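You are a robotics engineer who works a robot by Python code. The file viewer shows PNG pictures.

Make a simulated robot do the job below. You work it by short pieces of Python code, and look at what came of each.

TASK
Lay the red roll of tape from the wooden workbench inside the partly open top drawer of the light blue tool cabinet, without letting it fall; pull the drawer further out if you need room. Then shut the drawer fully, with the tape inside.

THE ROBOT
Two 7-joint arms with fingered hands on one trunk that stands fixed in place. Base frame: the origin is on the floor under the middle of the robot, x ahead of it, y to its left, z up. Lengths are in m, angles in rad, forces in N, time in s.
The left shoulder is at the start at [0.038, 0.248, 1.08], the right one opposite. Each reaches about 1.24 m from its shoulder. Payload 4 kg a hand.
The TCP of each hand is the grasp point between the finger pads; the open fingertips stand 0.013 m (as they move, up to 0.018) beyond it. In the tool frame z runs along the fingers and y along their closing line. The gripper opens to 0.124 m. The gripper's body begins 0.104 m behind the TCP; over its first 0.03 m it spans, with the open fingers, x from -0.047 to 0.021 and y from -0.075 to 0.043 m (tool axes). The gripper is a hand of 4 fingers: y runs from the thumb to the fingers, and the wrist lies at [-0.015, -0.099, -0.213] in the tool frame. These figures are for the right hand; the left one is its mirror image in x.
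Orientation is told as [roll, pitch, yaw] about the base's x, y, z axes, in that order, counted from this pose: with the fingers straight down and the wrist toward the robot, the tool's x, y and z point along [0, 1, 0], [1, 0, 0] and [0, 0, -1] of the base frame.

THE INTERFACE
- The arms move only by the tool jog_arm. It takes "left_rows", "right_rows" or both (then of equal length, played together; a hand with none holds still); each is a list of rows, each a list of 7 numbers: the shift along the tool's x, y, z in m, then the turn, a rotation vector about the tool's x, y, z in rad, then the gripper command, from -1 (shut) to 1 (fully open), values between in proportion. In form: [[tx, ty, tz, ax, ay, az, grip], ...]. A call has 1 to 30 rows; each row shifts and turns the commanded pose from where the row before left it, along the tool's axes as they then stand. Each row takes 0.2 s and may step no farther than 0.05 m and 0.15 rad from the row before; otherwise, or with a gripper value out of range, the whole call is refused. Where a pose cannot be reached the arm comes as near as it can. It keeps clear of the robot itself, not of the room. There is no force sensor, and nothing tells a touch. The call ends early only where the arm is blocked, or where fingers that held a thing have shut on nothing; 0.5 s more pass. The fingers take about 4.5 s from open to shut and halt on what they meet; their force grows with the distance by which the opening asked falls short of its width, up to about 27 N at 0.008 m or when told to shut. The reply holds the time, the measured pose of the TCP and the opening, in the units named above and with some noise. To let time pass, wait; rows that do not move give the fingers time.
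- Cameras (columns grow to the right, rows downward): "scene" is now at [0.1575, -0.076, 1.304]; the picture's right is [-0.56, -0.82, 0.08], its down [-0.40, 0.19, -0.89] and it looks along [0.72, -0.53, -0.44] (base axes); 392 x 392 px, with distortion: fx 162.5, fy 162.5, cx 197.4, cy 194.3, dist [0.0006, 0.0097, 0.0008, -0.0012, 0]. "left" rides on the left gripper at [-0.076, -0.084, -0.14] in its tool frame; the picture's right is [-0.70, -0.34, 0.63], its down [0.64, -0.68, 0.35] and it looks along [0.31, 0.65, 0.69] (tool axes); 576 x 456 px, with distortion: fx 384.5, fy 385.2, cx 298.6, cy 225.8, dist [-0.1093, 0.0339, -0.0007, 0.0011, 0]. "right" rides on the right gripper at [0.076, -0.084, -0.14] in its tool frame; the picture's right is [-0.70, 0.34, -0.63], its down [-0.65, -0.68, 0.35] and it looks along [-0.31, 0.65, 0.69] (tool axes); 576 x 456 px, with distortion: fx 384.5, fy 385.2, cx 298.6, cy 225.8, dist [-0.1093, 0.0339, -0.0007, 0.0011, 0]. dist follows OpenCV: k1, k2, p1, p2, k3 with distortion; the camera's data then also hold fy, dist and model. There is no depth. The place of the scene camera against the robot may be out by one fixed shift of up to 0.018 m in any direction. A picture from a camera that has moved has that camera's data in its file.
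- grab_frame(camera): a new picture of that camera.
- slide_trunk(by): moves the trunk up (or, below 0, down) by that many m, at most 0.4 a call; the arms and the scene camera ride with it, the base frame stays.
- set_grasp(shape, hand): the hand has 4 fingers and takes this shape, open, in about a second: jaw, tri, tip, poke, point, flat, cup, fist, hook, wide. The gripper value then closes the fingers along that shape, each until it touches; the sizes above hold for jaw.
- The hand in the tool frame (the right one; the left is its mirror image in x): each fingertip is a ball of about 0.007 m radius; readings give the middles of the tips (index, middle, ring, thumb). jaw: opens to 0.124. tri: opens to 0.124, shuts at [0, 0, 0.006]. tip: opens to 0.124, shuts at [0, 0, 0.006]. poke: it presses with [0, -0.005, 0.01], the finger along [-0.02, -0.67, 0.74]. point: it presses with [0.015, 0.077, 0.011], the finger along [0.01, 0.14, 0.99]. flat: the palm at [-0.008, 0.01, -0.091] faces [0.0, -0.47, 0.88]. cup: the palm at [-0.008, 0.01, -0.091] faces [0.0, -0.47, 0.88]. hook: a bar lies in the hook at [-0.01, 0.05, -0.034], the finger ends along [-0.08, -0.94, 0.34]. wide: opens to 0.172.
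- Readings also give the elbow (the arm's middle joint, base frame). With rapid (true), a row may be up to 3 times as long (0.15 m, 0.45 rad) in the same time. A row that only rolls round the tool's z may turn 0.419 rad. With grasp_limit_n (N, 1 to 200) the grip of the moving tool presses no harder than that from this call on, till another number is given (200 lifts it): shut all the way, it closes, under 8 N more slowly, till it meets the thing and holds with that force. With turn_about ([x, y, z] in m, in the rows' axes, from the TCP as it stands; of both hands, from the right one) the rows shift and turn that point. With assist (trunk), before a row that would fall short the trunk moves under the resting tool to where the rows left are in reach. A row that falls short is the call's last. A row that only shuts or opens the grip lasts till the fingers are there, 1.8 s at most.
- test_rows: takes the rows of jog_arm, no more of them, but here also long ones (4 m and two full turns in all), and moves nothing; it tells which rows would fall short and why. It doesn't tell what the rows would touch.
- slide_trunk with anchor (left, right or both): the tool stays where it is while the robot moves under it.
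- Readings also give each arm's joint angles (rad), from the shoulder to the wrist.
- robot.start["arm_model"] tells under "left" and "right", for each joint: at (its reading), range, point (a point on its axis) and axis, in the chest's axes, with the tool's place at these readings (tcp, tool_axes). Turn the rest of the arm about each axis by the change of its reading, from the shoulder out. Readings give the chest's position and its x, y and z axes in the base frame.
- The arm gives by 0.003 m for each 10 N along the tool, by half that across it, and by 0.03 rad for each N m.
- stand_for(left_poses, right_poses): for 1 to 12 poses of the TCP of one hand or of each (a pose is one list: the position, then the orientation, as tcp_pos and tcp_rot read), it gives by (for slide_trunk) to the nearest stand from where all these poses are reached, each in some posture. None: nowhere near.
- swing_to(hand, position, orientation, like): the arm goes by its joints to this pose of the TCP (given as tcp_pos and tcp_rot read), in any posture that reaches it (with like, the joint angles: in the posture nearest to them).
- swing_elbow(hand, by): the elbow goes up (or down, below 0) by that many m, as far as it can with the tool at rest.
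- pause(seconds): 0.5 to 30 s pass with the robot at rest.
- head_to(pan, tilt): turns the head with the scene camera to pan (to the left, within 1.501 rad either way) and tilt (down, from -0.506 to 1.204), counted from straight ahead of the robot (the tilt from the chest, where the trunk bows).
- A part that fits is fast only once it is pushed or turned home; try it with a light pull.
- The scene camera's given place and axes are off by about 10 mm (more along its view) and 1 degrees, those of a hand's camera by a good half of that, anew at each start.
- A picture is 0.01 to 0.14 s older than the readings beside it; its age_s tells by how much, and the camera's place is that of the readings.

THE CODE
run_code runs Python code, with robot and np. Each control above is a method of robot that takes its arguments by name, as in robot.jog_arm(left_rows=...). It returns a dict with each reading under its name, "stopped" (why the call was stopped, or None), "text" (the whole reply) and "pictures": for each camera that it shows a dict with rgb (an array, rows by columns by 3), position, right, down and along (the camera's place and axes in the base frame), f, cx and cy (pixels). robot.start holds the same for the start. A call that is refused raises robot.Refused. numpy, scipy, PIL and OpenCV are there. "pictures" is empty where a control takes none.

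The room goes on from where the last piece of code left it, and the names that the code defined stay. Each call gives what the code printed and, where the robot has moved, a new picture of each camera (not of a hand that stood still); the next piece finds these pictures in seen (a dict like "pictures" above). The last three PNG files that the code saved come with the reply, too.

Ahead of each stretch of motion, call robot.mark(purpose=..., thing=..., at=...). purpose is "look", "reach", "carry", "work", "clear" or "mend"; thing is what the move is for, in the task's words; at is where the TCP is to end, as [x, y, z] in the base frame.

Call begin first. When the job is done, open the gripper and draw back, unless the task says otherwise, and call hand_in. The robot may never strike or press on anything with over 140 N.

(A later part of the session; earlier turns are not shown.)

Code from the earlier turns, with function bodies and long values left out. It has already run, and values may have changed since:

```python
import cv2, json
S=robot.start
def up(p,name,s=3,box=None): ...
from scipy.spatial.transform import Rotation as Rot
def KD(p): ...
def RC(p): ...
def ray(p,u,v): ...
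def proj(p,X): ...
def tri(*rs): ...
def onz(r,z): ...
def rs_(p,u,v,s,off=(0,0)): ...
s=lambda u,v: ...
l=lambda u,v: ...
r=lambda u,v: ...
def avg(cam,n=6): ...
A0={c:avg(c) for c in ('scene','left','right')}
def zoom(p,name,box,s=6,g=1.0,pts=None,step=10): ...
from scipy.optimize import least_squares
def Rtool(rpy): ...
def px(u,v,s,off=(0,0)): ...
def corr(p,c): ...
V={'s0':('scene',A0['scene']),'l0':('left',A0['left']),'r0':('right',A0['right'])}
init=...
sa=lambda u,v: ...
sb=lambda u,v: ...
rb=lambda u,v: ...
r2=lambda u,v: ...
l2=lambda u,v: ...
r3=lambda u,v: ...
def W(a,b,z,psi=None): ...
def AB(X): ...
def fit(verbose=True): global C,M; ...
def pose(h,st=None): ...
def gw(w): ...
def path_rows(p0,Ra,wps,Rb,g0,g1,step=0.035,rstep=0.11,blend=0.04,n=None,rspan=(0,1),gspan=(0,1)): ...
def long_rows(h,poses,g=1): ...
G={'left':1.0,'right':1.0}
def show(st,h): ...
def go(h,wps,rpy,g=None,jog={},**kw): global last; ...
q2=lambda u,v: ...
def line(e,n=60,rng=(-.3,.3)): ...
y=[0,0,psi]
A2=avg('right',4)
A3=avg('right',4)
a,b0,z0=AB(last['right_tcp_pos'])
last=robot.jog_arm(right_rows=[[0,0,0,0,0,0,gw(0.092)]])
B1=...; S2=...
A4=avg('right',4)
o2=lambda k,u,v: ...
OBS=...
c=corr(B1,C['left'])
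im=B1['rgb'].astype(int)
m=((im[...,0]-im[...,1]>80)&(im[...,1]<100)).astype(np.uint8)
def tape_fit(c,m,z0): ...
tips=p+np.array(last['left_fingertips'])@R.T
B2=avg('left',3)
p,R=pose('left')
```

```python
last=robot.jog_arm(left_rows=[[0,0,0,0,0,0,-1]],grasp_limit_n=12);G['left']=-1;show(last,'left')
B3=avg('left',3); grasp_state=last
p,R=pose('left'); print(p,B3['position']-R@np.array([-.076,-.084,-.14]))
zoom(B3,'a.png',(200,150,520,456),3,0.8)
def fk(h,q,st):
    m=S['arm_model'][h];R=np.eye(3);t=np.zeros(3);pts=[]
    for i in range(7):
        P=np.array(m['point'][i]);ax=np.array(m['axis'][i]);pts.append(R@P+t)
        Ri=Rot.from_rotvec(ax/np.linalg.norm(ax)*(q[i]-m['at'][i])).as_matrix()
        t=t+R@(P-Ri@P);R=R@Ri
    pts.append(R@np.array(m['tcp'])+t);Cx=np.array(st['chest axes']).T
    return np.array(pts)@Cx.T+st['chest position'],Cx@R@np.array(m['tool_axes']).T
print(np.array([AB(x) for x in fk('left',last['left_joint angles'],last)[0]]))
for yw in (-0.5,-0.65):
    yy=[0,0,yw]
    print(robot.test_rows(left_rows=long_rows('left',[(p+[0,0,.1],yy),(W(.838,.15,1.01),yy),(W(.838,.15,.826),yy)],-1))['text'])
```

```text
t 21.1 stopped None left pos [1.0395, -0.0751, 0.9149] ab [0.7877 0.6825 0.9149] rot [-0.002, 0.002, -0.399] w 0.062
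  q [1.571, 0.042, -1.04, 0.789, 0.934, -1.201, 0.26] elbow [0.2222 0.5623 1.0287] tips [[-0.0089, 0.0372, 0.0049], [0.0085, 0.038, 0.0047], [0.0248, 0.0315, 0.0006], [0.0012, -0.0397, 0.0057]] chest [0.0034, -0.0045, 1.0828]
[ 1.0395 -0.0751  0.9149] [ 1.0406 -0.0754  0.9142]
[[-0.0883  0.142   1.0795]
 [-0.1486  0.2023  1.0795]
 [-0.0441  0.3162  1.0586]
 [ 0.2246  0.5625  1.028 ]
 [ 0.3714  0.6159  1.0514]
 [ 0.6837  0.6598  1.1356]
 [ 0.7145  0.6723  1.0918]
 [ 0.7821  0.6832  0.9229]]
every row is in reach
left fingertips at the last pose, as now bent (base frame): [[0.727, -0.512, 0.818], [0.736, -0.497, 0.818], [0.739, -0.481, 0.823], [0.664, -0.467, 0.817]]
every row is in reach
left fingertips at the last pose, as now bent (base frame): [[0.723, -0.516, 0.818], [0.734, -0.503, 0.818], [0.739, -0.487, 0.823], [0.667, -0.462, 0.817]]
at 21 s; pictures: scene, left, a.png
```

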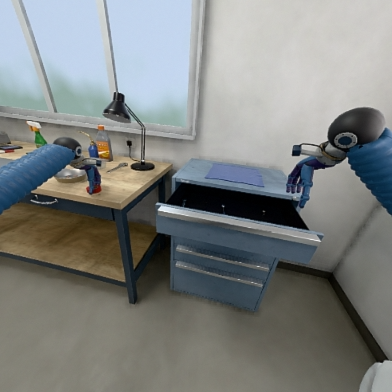

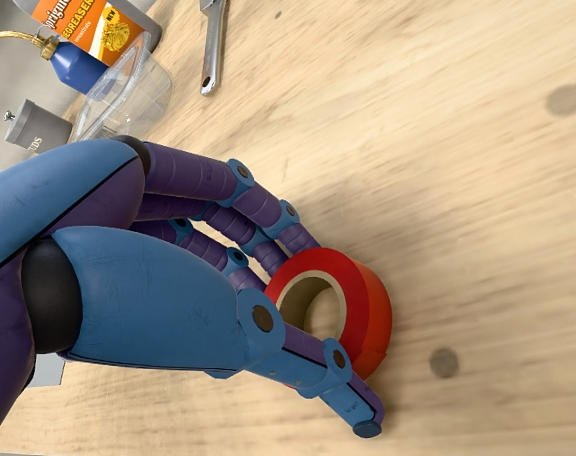

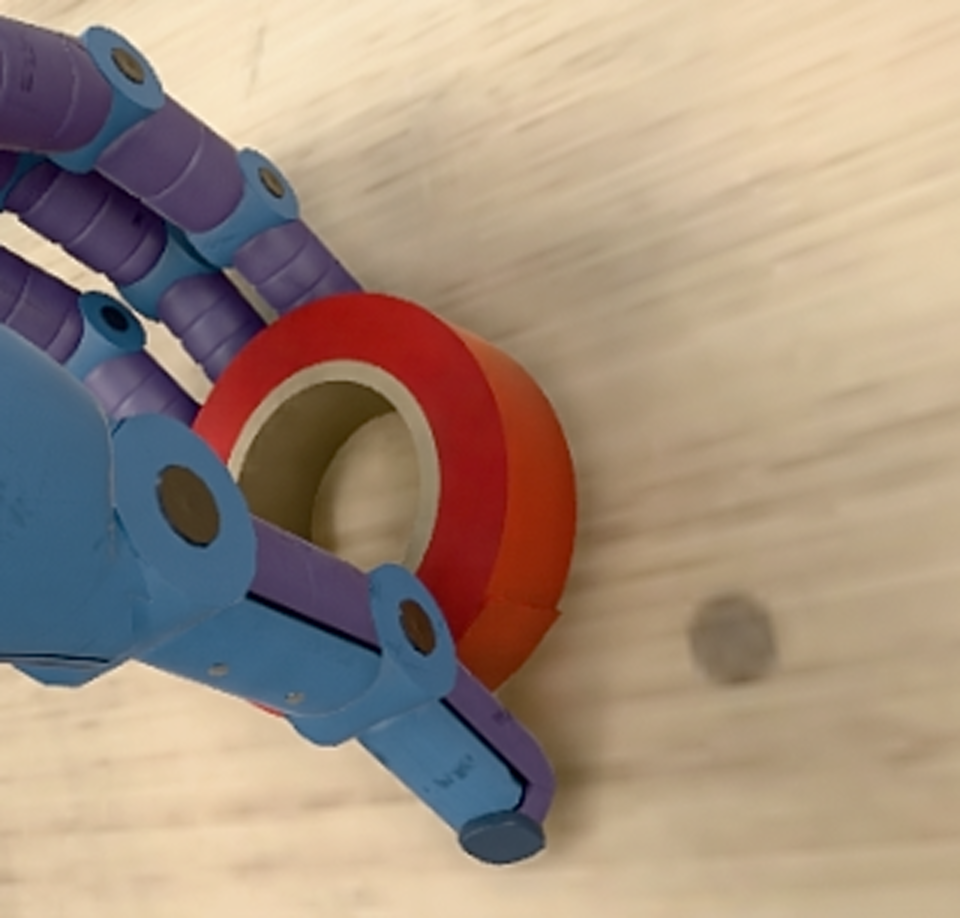

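```python
p,R=pose('left'); yy=[0,0,-0.55]
robot.mark(purpose='carry',thing='red roll of tape',at=W(.835,.145,.827).tolist())
go('left',[p+[0,0,.115],W(.835,.145,1.04),W(.835,.145,0.975)],yy,blend=0.07,step=0.035)
B4=avg('left',4)
c=corr(B4,C['left']); th=np.linspace(0,6.28,40)
zoom(B4,'a.png',(0,0,576,456),2,0.6,pts=proj(c,np.array([W(.835+.031*np.cos(t),.145+.031*np.sin(t),M['fz']) for t in th])))
zoom(avg('scene',4),'b.png',(130,110,330,280),6,0.8)
```

```text
22 rows
t 26.2 stopped None left pos [0.6922, -0.4886, 0.9713] ab [0.8348 0.1446 0.9713] rot [0.004, -0.002, -0.549] w 0.0627
  q [1.906, -0.311, -1.573, 1.131, 1.232, -1.201, 0.991] elbow [0.3223 0.3999 1.1715] tips [[-0.0089, 0.0372, 0.0049], [0.0085, 0.038, 0.0047], [0.0251, 0.0317, -0.0002], [0.0006, -0.0389, 0.006]] chest [0.003, -0.0068, 1.0811]
at 26 s; pictures: scene, left, a.png, b.png
```

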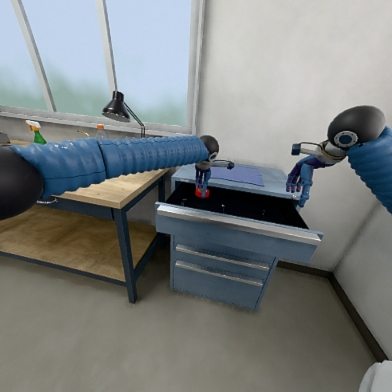

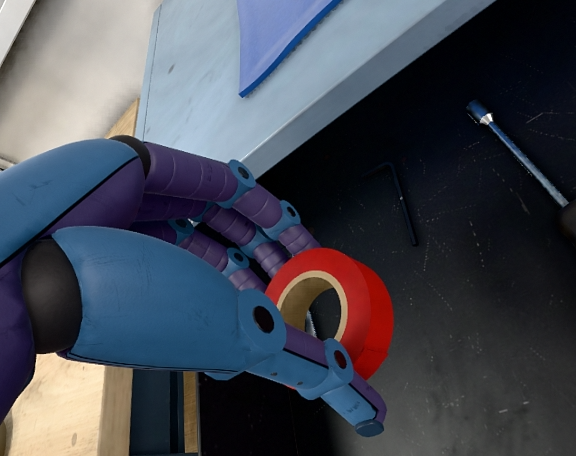

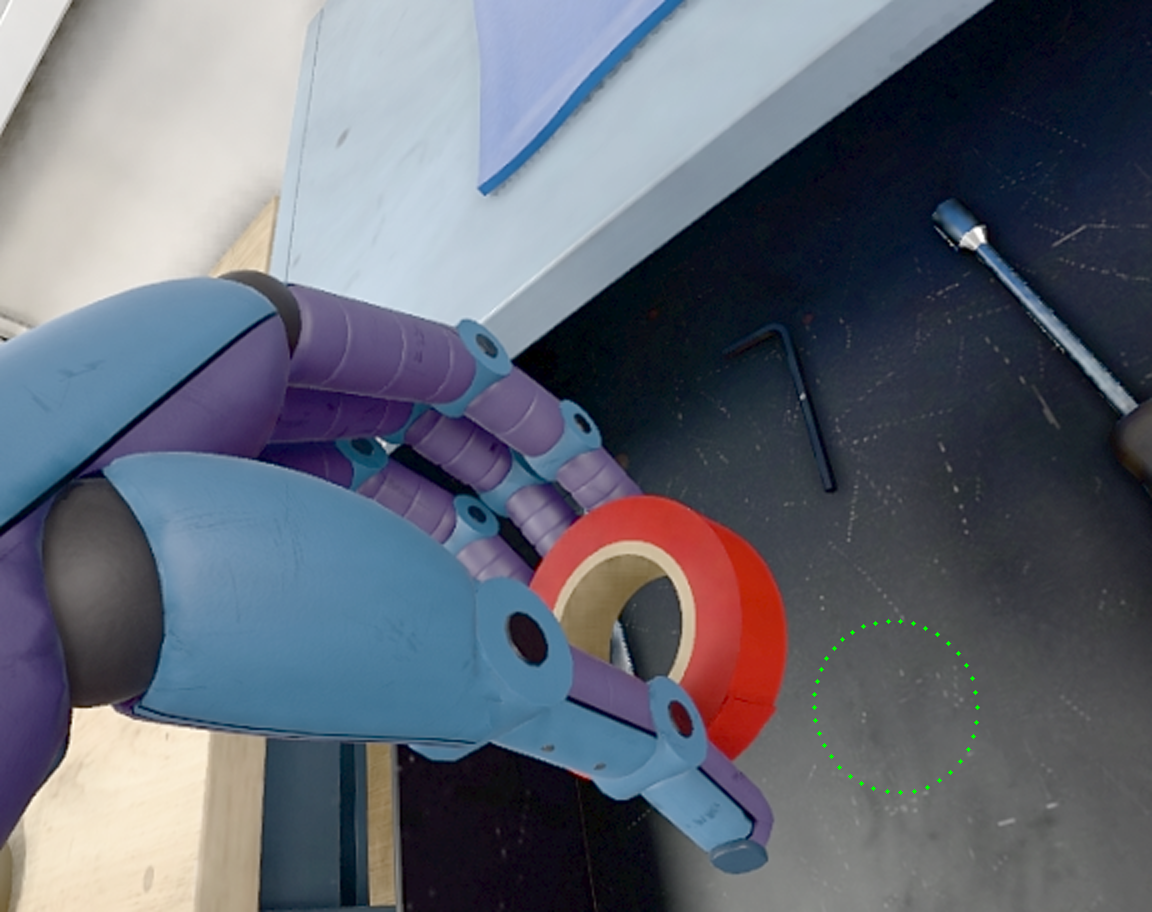

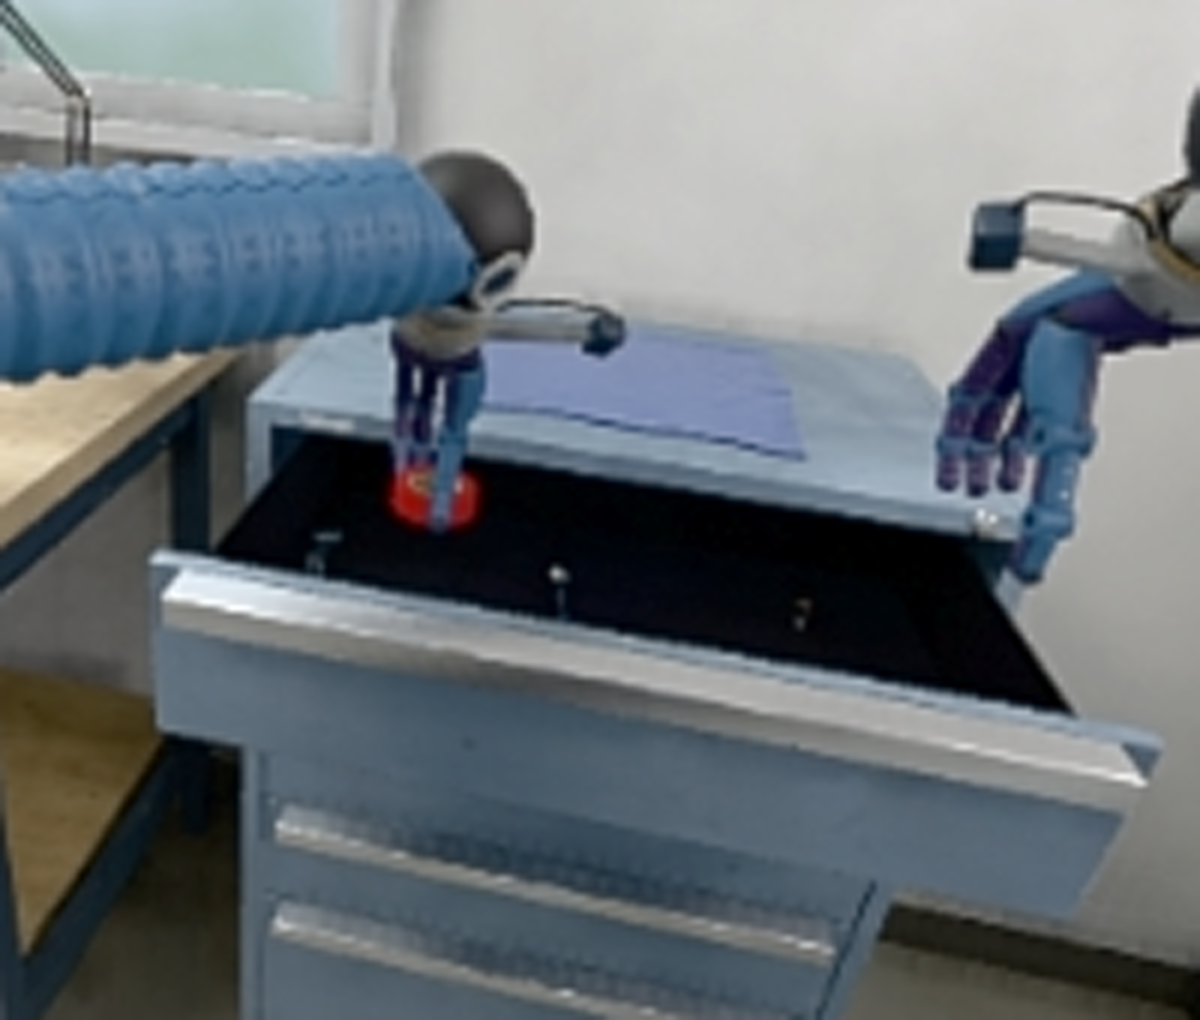

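```python
V.update(l2=('left',B2),l4=('left',B4))
init.update(f5a=1.1,f5b=0.04,f5z=0.82)
OBS+=[(('f4a-pl','f4b','fz+0.003'),[o2('l4',830,488),o2('r4',27,43),o2('r3',367,75)]),(('cla','clb','cz+0.002'),[o2('l4',481,190)]),(('spa','spb','cz'),[o2('l4',343,137)]),
(('ca0',None,'czl'),[o2('l4',990,2),o2('l4',515,357)]),(('ca0',None,'cz'),[o2('l4',890,2),o2('l4',495,311)]),
(('f5a-pl','f5b','f5z'),[o2('l4',974,238),o2('r4',245,113),o2('r3',566,153)]),
(('k1a','k1b','bz'),[('l2',px(728,640,3,(200,150)))]),(('wa','wb','bz+0.006'),[('l2',np.array([205.5,83.5]))])]
fit()
p,R=pose('left'); print(p,B4['position']-R@np.array([-.076,-.084,-.14]))
```

```text
big ('ca0', 'cb0', 'cz0') r0 [-0.2447 -3.2934]
  big ('la0', 'lb0', '0') r0 [-0.2204  2.1133]
  big ('ha', None, 'hz') r1 [-2.0034]
  big ('f4a', 'f4b', 'fz+0.003') r1 [-2.0761 -1.2605]
47.242509992909625 {'scene': array([ 0.0002,  0.0131,  0.0084, -0.0047, -0.0137, -0.0165]), 'left': array([ 0.0023, -0.0003,  0.0104, -0.    , -0.008 ,  0.0031]), 'right': array([ 0.0038, -0.0036, -0.007 , -0.0111, -0.0018, -0.0051])}
psi=-0.7874(0.003), ta=0.7899(0.002), tb=0.6851(0.003), tz=0.9170(0.004), ba0=0.7291(0.002), ba1=1.4190(0.005), bb=0.5024(0.003), bz=0.8957(0.002), bz0=0.8604(0.003), wa=1.0370(0.003), wb=0.8010(0.003), ca0=0.9569(0.002), ca1=1.4128(0.005), cb0=0.3391(0.003), cb1=-0.3330(0.004), cz=0.9691(0.002), cz0=0.0061(0.007), spa=1.1734(0.004), spb=0.2722(0.003), da=0.8087(0.002), dai=0.8241(0.002), db0=0.3157(0.003), db1=-0.3118(0.003), dz=0.9446(0.002), dz0=0.8004(0.003), ha=0.7745(0.001), hb0=0.2908(0.003), hb1=-0.2881(0.003), hz=0.9426(0.002), hz0=0.9166(0.003), cla=1.0171(0.003), clb=0.1707(0.003), la0=0.7876(0.003), la1=0.8307(0.003), lb0=0.5922(0.004), lb1=0.5510(0.004), f1a=0.9861(0.002), f1b=-0.0273(0.003), fz=0.8121(0.002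), f2a=1.0138(0.030), f2b=0.2878(0.023), f2z=0.7638(0.038), f3a=0.9099(0.002), f3b=0.0196(0.003), f3z=0.8429(0.003), czl=0.9484(0.002), k1a=0.7637(0.002), k1b=0.6380(0.003), k2a=0.9350(0.002), k2b=0.5635(0.003), k3a=1.0637(0.003), k3b=0.7151(0.003), k4a=1.0588(0.003), k4b=0.6393(0.003), pl=0.1086(0.001), cfa=1.0166(0.003), cfb=-0.1533(0.003), f4a=1.0351(0.002), f4b=0.1371(0.003), f5a=1.1014(0.003), f5b=0.0401(0.003), f5z=0.8240(0.003)
[ 0.6922 -0.4886  0.9713] [ 0.6902 -0.489   0.9705]
at 26 s; pictures: none, as the robot has not moved
```

```python
robot.mark(purpose='carry',thing='red roll of tape',at=W(.837,.145,.831).tolist())
go('left',[W(.837,.145,.831)],yy,step=0.018)
B5=avg('left',4)
p,R=pose('left'); print(p,B5['position']-R@np.array([-.076,-.084,-.14]))
c4=corr(B4,C['left']);c5=corr(B5,C['left'])
def ortho(c,z,ar=(.80,1.0),br=(.04,.16),res=0.0004):
    aa,bb=np.meshgrid(np.arange(ar[1],ar[0],-res),np.arange(br[1],br[0],-res),indexing='ij')
    X=W(aa.ravel(),bb.ravel(),np.full(aa.size,z)).T
    uv=proj(c,X).reshape(*aa.shape,2).astype(np.float32)
    return cv2.remap(c['rgb'],uv[...,0],uv[...,1],cv2.INTER_LINEAR)
o=np.hstack([ortho(c4,M['fz']),ortho(c5,M['fz'])])
zoom({'rgb':o},'b.png',(0,0,o.shape[1],o.shape[0]),2,0.5)
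zoom(B5,'a.png',(0,0,576,456),2,0.6)
```

```text
10 rows
t 28.6 stopped None left pos [0.6953, -0.4916, 0.8316] ab [0.839  0.1457 0.8316] rot [0.004, -0.002, -0.549] w 0.0626
  q [1.689, -0.318, -1.616, 1.136, 1.021, -1.148, 1.038] elbow [0.3327 0.4069 1.071 ] tips [[-0.0089, 0.0372, 0.0049], [0.0085, 0.038, 0.0047], [0.0251, 0.0317, -0.0002], [0.0007, -0.0401, 0.0057]] chest [0.001, -0.0077, 1.0839]
[ 0.6953 -0.4916  0.8316] [ 0.694  -0.4914  0.8314]
at 29 s; pictures: scene, left, b.png, a.png
```

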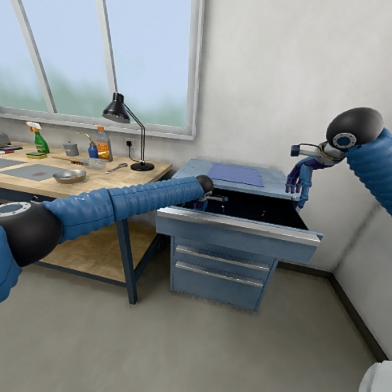

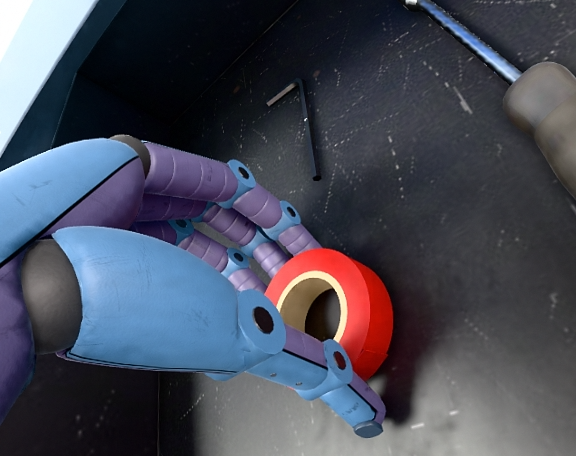

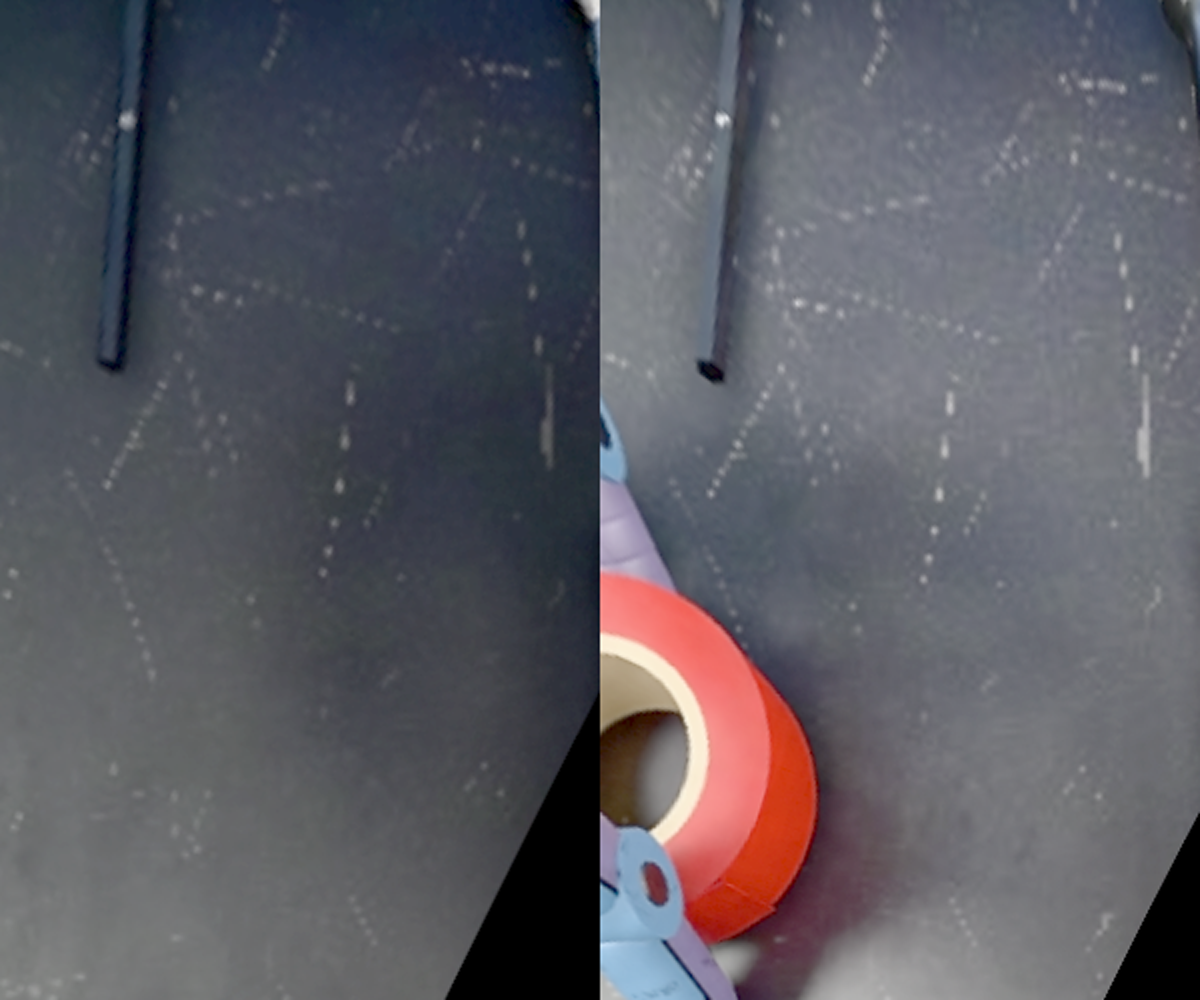

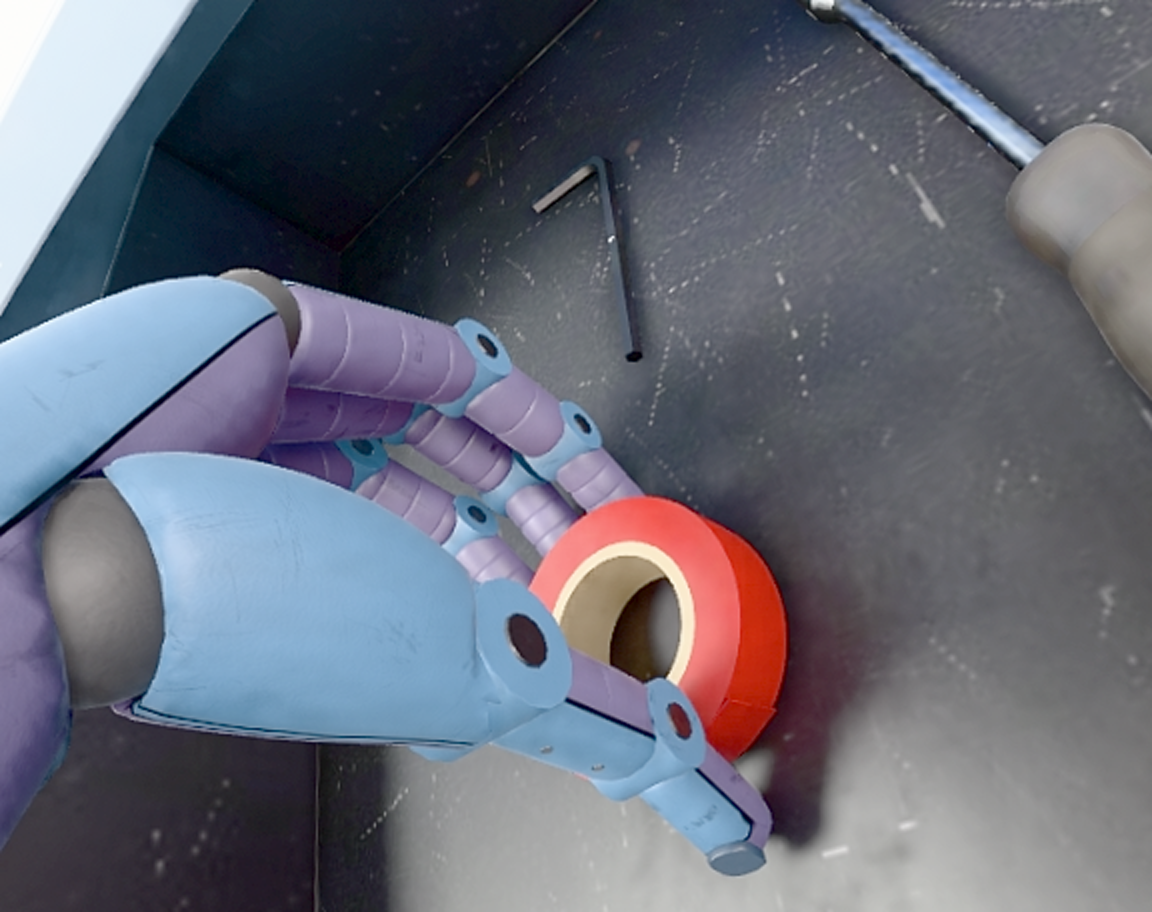

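```python
def plane_z(ca,cb,z0,ar,br):
    out=[]
    for z in z0+np.arange(-.009,.0091,.001):
        A=ortho(ca,z,ar,br).astype(np.float32).mean(2);B=ortho(cb,z,ar,br).astype(np.float32).mean(2)
        hp=lambda I:cv2.GaussianBlur(I,(0,0),1.5)-cv2.GaussianBlur(I,(0,0),6)
        A,B=hp(A),hp(B); r_=cv2.matchTemplate(A,B[14:-14,14:-14],cv2.TM_CCOEFF_NORMED); _,mx,_,loc=cv2.minMaxLoc(r_)
        out.append((round(z,4),round(mx,3),(loc[0]-14,loc[1]-14)))
    return out
for o in plane_z(c4,c5,0.810,(.87,1.0),(.045,.132)): print(o)
print()
for o in plane_z(corr(B1,C['left']),corr(B3,C['left']),0.896,(.79,.90),(.60,.645)): print(o)
for u1,u2 in (((1006,821),(834,852)),((1051,805),(907,825)),((849,540),(650,422)),((952,468),(788,304)),((1048,415),(932,215))):
    X,e=tri(ray(c4,*px(*u1,2)),ray(c5,*px(*u2,2)));print(AB(X),e)
```

```text
(np.float64(0.801), 0.822, (3, 7))
(np.float64(0.802), 0.855, (3, 6))
(np.float64(0.803), 0.873, (3, 5))
(np.float64(0.804), 0.909, (2, 4))
(np.float64(0.805), 0.93, (2, 3))
(np.float64(0.806), 0.941, (2, 1))
(np.float64(0.807), 0.941, (2, 0))
(np.float64(0.808), 0.92, (1, -1))
(np.float64(0.809), 0.908, (1, -2))
(np.float64(0.81), 0.872, (1, -3))
(np.float64(0.811), 0.827, (1, -5))
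(np.float64(0.812), 0.77, (1, -6))
(np.float64(0.813), 0.717, (0, -7))
(np.float64(0.814), 0.653, (0, -8))
(np.float64(0.815), 0.585, (0, -10))
(np.float64(0.816), 0.516, (0, -11))
(np.float64(0.817), 0.448, (-1, -12))
(np.float64(0.818), 0.386, (-1, -13))
(np.float64(0.819), 0.325, (-1, -14))

(np.float64(0.887), 0.875, (1, 7))
(np.float64(0.888), 0.891, (1, 7))
(np.float64(0.889), 0.903, (0, 6))
(np.float64(0.89), 0.921, (0, 6))
(np.float64(0.891), 0.926, (0, 5))
(np.float64(0.892), 0.945, (0, 5))
(np.float64(0.893), 0.943, (0, 4))
(np.float64(0.894), 0.96, (0, 4))
(np.float64(0.895), 0.951, (-1, 3))
(np.float64(0.896), 0.965, (-1, 3))
(np.float64(0.897), 0.951, (-1, 2))
(np.float64(0.898), 0.961, (-1, 2))
(np.float64(0.899), 0.941, (-1, 1))
(np.float64(0.9), 0.945, (-1, 1))
(np.float64(0.901), 0.92, (-2, 0))
(np.float64(0.902), 0.918, (-2, 0))
(np.float64(0.903), 0.887, (-2, -1))
(np.float64(0.904), 0.876, (-2, -1))
(np.float64(0.905), 0.837, (-3, -2))
[0.7895 0.1221 0.8105] [0.0001, 0.0001]
[0.7907 0.1071 0.8092] [0.0, 0.0]
[0.904  0.1394 0.8093] [0.0002, 0.0002]
[0.9119 0.0907 0.8106] [0.0005, 0.0005]
[0.9174 0.0512 0.8029] [0.0002, 0.0002]
at 29 s; pictures: none, as the robot has not moved
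```

```python
robot.mark(purpose='carry',thing='red roll of tape',at=W(.838,.145,.8248).tolist())
last=robot.jog_arm(left_rows=[[0,0,.004,0,0,0,-1],[0,0,.0027,0,0,0,-1]]);show(last,'left')
B6=avg('left',4)
p,R=pose('left'); print(p,B6['position']-R@np.array([-.076,-.084,-.14]))
zoom(B5,'a.png',(240,220,450,456),4,0.7);zoom(B6,'b.png',(240,220,450,456),4,0.7)
```

```text
t 29.3 stopped None left pos [0.6932, -0.4905, 0.8261] ab [0.8367 0.145  0.8261] rot [0.004, -0.004, -0.549] w 0.0627
  q [1.684, -0.316, -1.62, 1.14, 1.014, -1.147, 1.044] elbow [0.3323 0.4063 1.0681] tips [[-0.0089, 0.0372, 0.0049], [0.0085, 0.038, 0.0047], [0.0251, 0.0317, -0.0002], [0.0007, -0.0401, 0.0057]] chest [0.0008, -0.0076, 1.0839]
[ 0.6932 -0.4905  0.8261] [ 0.6948 -0.4902  0.8268]
at 29 s; pictures: scene, left, a.png, b.png
```

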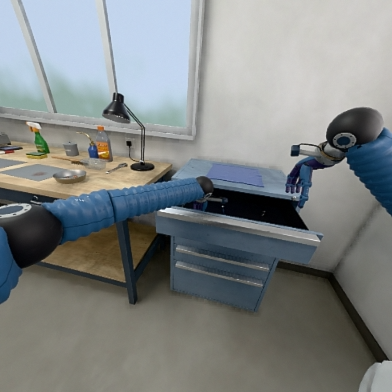

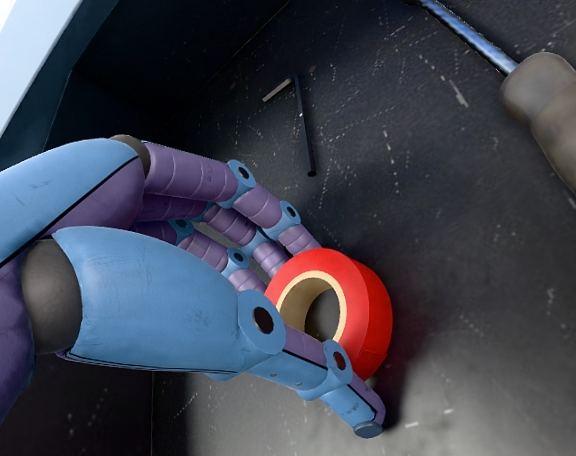

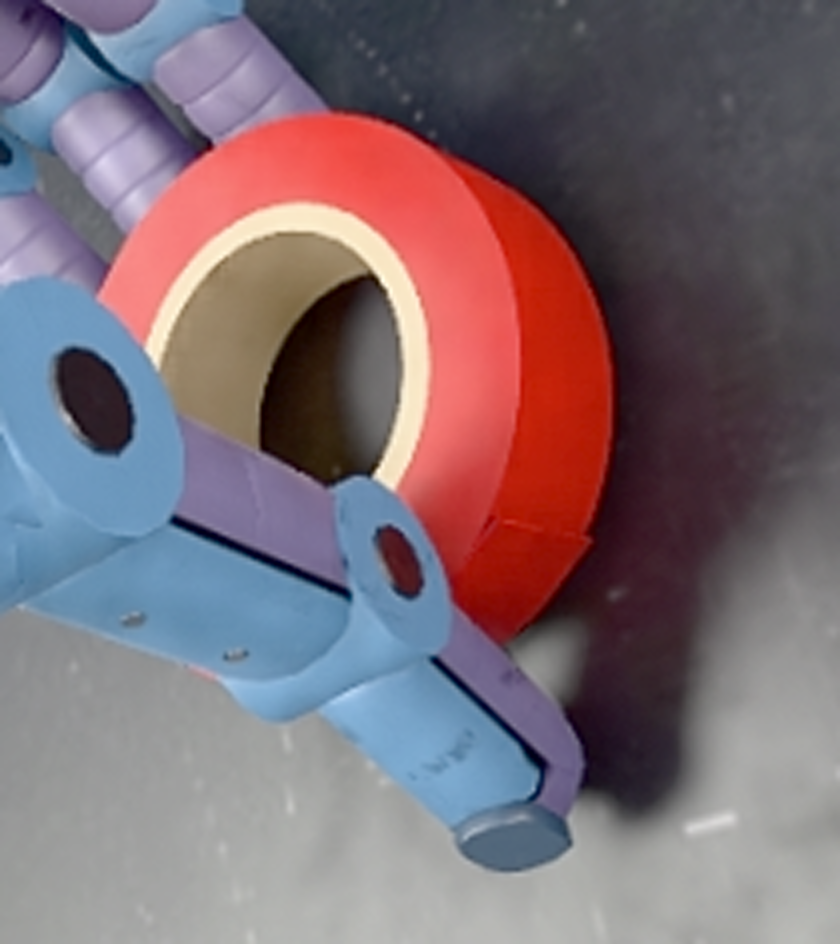

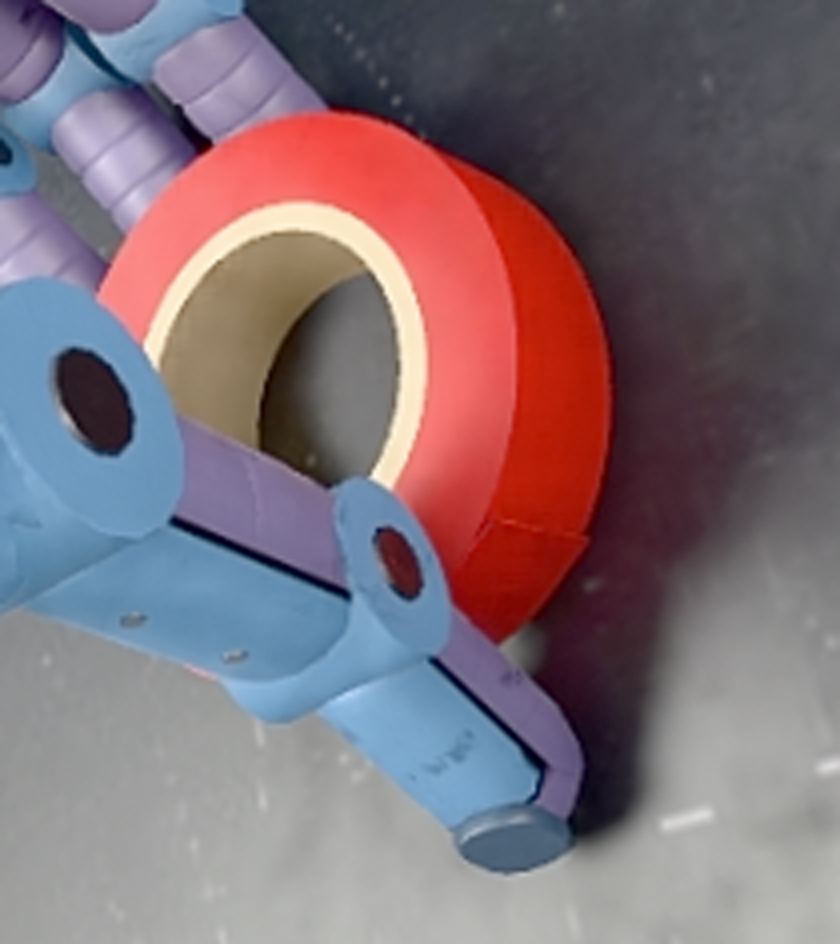

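```python
a,b0,z0=AB(last['left_tcp_pos'])
robot.mark(purpose='clear',thing='red roll of tape',at=W(a-.015,b0,.975).tolist())
last=robot.jog_arm(left_rows=[[0,0,0,0,0,0,gw(0.086)]]);G['left']=gw(0.086);show(last,'left')
B7=avg('left',2)
if last['left_width']>0.08:
    go('left',[W(a,b0,.90),W(a-.015,b0,.975)],yy,step=0.03)
    B8=avg('left',3)
    zoom(B7,'a.png',(240,220,450,456),4,0.7);zoom(B8,'b.png',(0,0,576,456),2,0.7)
    psi=M['psi']; yp=[0,-1.05,psi]
    p,R=pose('left')
    rows=path_rows(p,R,[W(.80,.135,1.025),W(.61,.08,1.025),W(.625,.08,.926)],Rtool(yp),G['left'],-1,blend=0.06,rspan=(0.05,0.95),gspan=(0,0.7))
    print(len(rows),robot.test_rows(left_rows=rows)['text'])
    print(robot.test_rows(left_rows=long_rows('left',[(W(.8,.135,1.025),yy),(W(.61,.08,1.025),[0,-.85,psi]),(W(.625,.08,.926),yp),(W(.915,.08,.926),yp)]))['text'])
```

```text
t 31.1 stopped None left pos [0.6945, -0.4917, 0.8245] ab [0.8385 0.1451 0.8245] rot [0.004, -0.004, -0.548] w 0.0894
  q [1.682, -0.316, -1.621, 1.138, 1.011, -1.145, 1.044] elbow [0.3291 0.403  1.0673] tips [[-0.0081, 0.0508, 0.0055], [0.0092, 0.0501, 0.0049], [0.0253, 0.0503, 0.0004], [-0.0004, -0.0577, 0.0042]] chest [0.0009, -0.0076, 1.0838]
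8 rows
t 33.2 stopped None left pos [0.6827, -0.4781, 0.9745] ab [0.8205 0.1463 0.9745] rot [-0.003, -0.003, -0.555] w 0.0856
  q [1.836, -0.288, -1.485, 1.182, 1.138, -1.269, 0.983] elbow [0.3215 0.4172 1.1485] tips [[-0.0078, 0.0502, 0.0044], [0.0092, 0.0501, 0.0049], [0.0253, 0.0503, 0.0004], [0.0, -0.0508, 0.0037]] chest [0.0011, -0.0076, 1.0835]
13 every row is in reach
left fingertips at the last pose, as now bent (base frame): [[0.513, -0.414, 0.968], [0.525, -0.402, 0.968], [0.533, -0.387, 0.971], [0.482, -0.372, 0.882]]
every row is in reach
left fingertips at the last pose, as now bent (base frame): [[0.718, -0.619, 0.967], [0.73, -0.607, 0.967], [0.738, -0.592, 0.97], [0.687, -0.577, 0.881]]
at 33 s; pictures: scene, left, a.png, b.png
```

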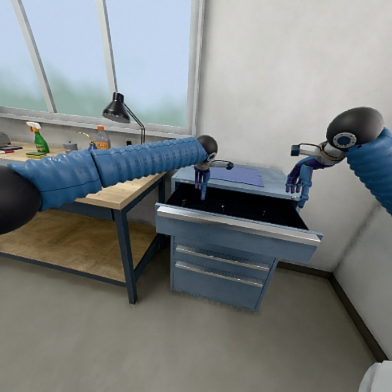

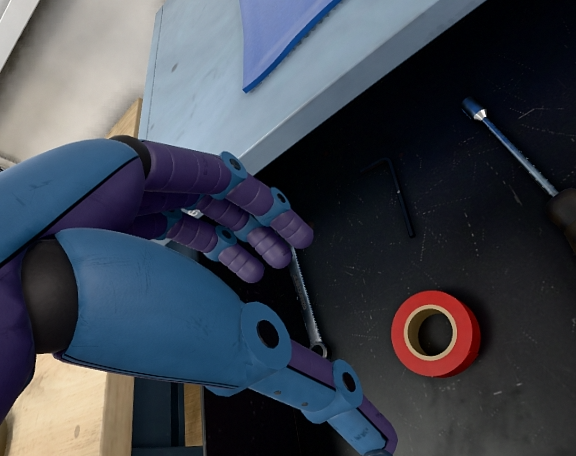

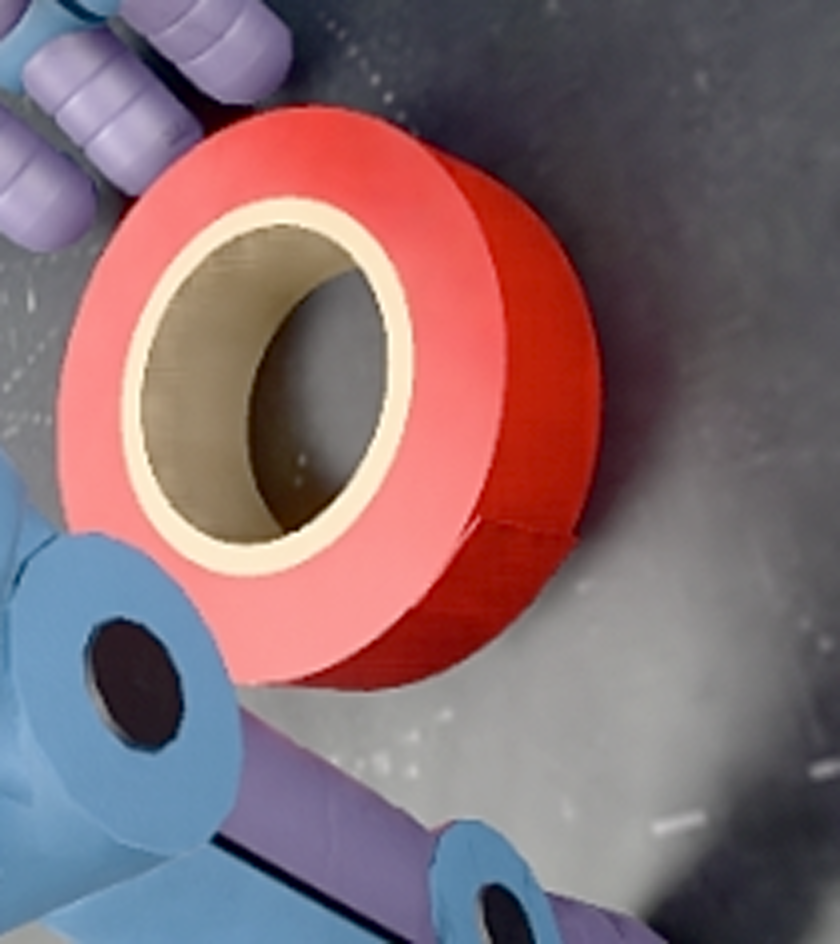

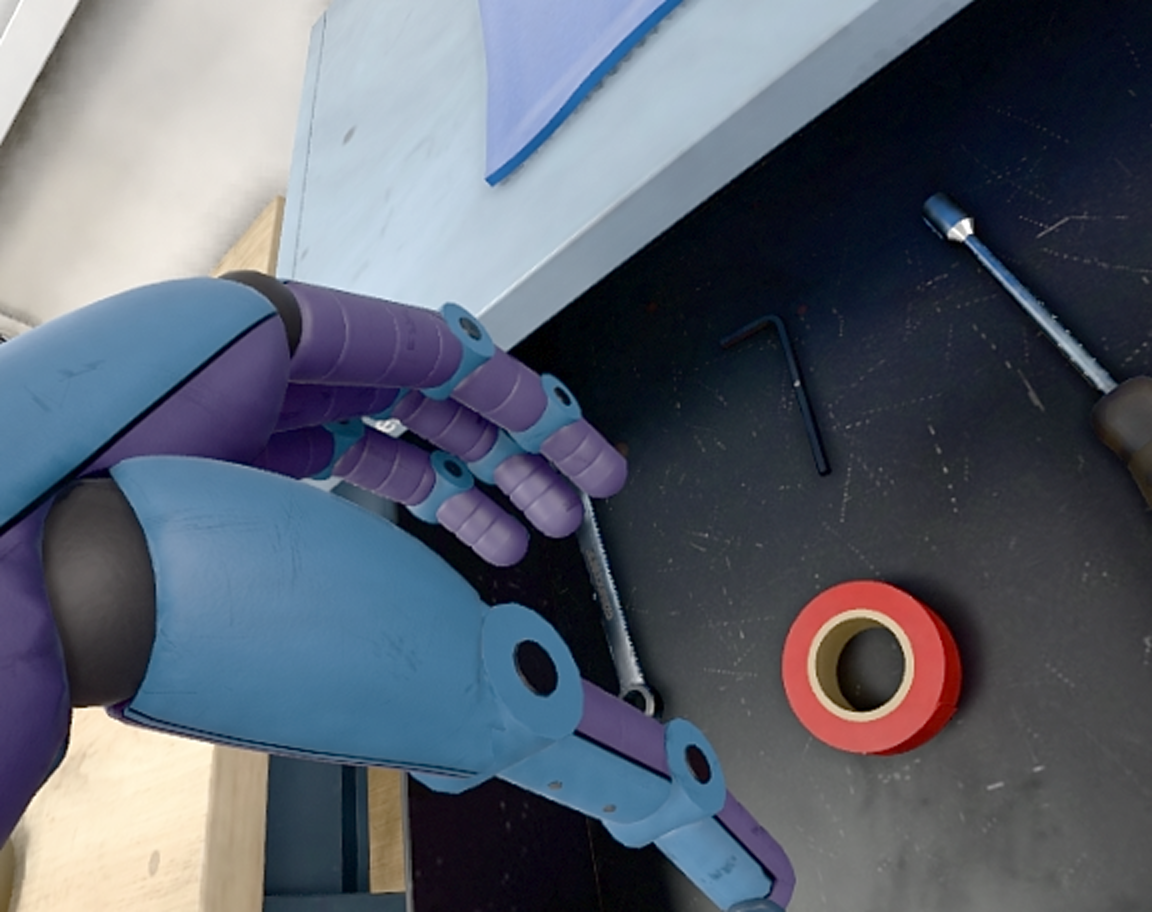

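```python
robot.mark(purpose='reach',thing='top drawer of the tool cabinet',at=W(.622,.08,.928).tolist())
go('left',[W(.80,.135,1.02),W(.61,.08,1.02),W(.622,.08,.928)],yp,g=-1,blend=0.06,step=0.027,rspan=(0.05,0.95),gspan=(0,0.6),jog=dict(grasp_limit_n=200))
B9=avg('left',4);S9=avg('scene',4)
p,R=pose('left'); tips=p+np.array(last['left_fingertips'])@R.T; print(np.array([AB(t) for t in tips]))
c=corr(B9,C['left'])
L=np.vstack([line(e,rng=(-.05,.29)) for e in (('ha-pl',None,'hz'),('ha-pl',None,'hz0'),('da-pl',None,'dz0'))])
zoom(B9,'a.png',(0,0,576,456),2,0.8,pts=proj(c,L))
zoom(S9,'b.png',(100,110,360,330),4,0.8)
```

```text
14 rows
t 36.5 stopped None left pos [0.4952, -0.3863, 0.929] ab [0.6232 0.0782 0.929 ] rot [-0.003, -1.044, -0.787] w 0.0001
  q [1.709, -0.01, -1.843, 2.112, -0.316, -1.388, 1.838] elbow [0.2461 0.5414 1.0692] tips [[-0.0077, 0.0021, 0.0048], [0.0091, 0.0033, 0.0053], [0.0243, 0.0051, -0.0006], [-0.0002, -0.0073, 0.0054]] chest [0.0022, -0.0067, 1.0835]
[[0.6283 0.0705 0.9284]
 [0.6294 0.0873 0.9292]
 [0.6253 0.1025 0.9337]
 [0.6242 0.078  0.92  ]]
at 36 s; pictures: scene, left, a.png, b.png
```

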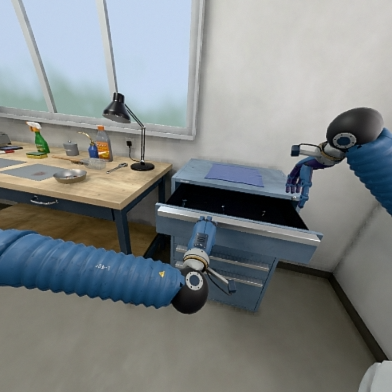

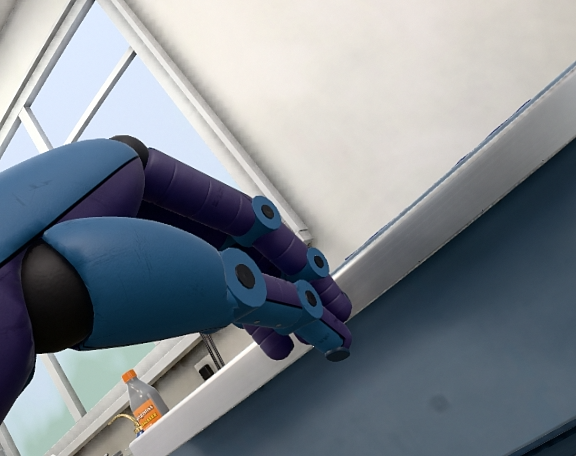

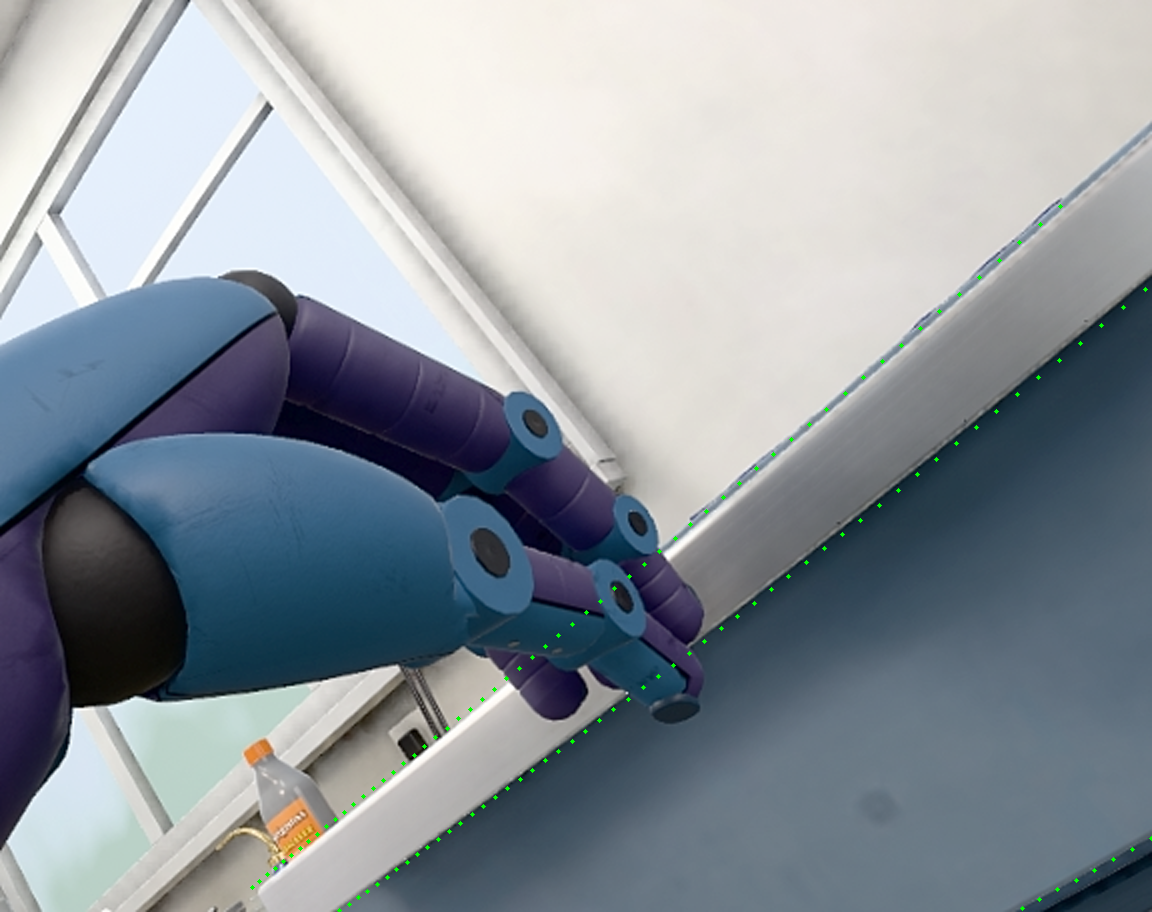

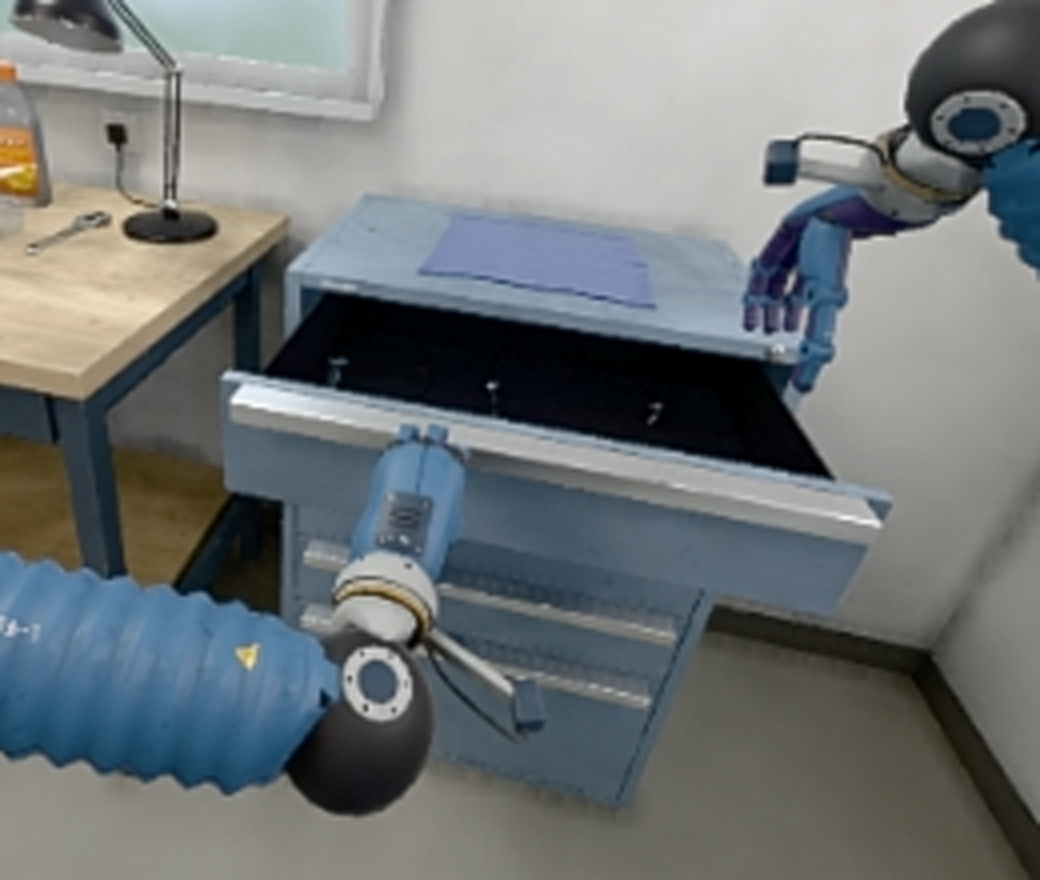

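```python
cr=corr(A0['right'],C['right'])
def onb(r_,b):
    o,d=AB(r_[0]),AB(r_[1]); return o+d*(b-o[1])/d[1]
print('lower handles',[onb(ray(cr,*o[1]),M['hb0']) for o in (r3(180,515),r3(117,579),r3(156,580))], 'flush', M['ca0']-(M['da']-M['ha']))
b0=AB(last['left_tcp_pos'])[1]
robot.mark(purpose='work',thing='top drawer of the tool cabinet',at=W(.911,b0,.932).tolist())
go('left',[W(.648,b0,.932),W(.897,b0,.932)],yp,step=0.0135,blend=0.01)
A5=avg('right',4);B10=avg('left',3);S10=avg('scene',4)
p,R=pose('left'); tips=p+np.array(last['left_fingertips'])@R.T; print(np.array([AB(t) for t in tips]))
L=np.vstack([line(e,rng=(-.29,.1)) for e in (('ca0-da+ha',None,'hz'),('ca0',None,'hz'))])
zoom(A5,'a.png',(100,0,450,280),3,0.8,pts=proj(corr(A5,C['right']),L))
zoom(S10,'b.png',(150,140,330,320),5,0.8)
```

```text
lower handles [array([0.924 , 0.2908, 0.4934]), array([0.9226, 0.2908, 0.3464]), array([0.9598, 0.2908, 0.3412])] flush 0.922717236936885
23 rows
t 41.5 stopped None left pos [0.6882, -0.5768, 0.9327] ab [0.8943 0.0805 0.9327] rot [0.007, -1.051, -0.79] w 0.0001
  q [1.456, -0.244, -1.562, 1.379, -0.41, -0.838, 1.662] elbow [0.3046 0.429  0.9588] tips [[-0.0095, 0.0027, 0.0041], [0.0084, 0.0023, 0.0037], [0.0243, 0.0051, -0.0006], [-0.0006, -0.0051, 0.0051]] chest [0.0018, -0.0064, 1.0822]
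[[0.8993 0.0711 0.933 ]
 [0.8987 0.089  0.9329]
 [0.8963 0.1048 0.9375]
 [0.8962 0.08   0.9257]]
at 42 s; pictures: scene, left, a.png, b.png
```

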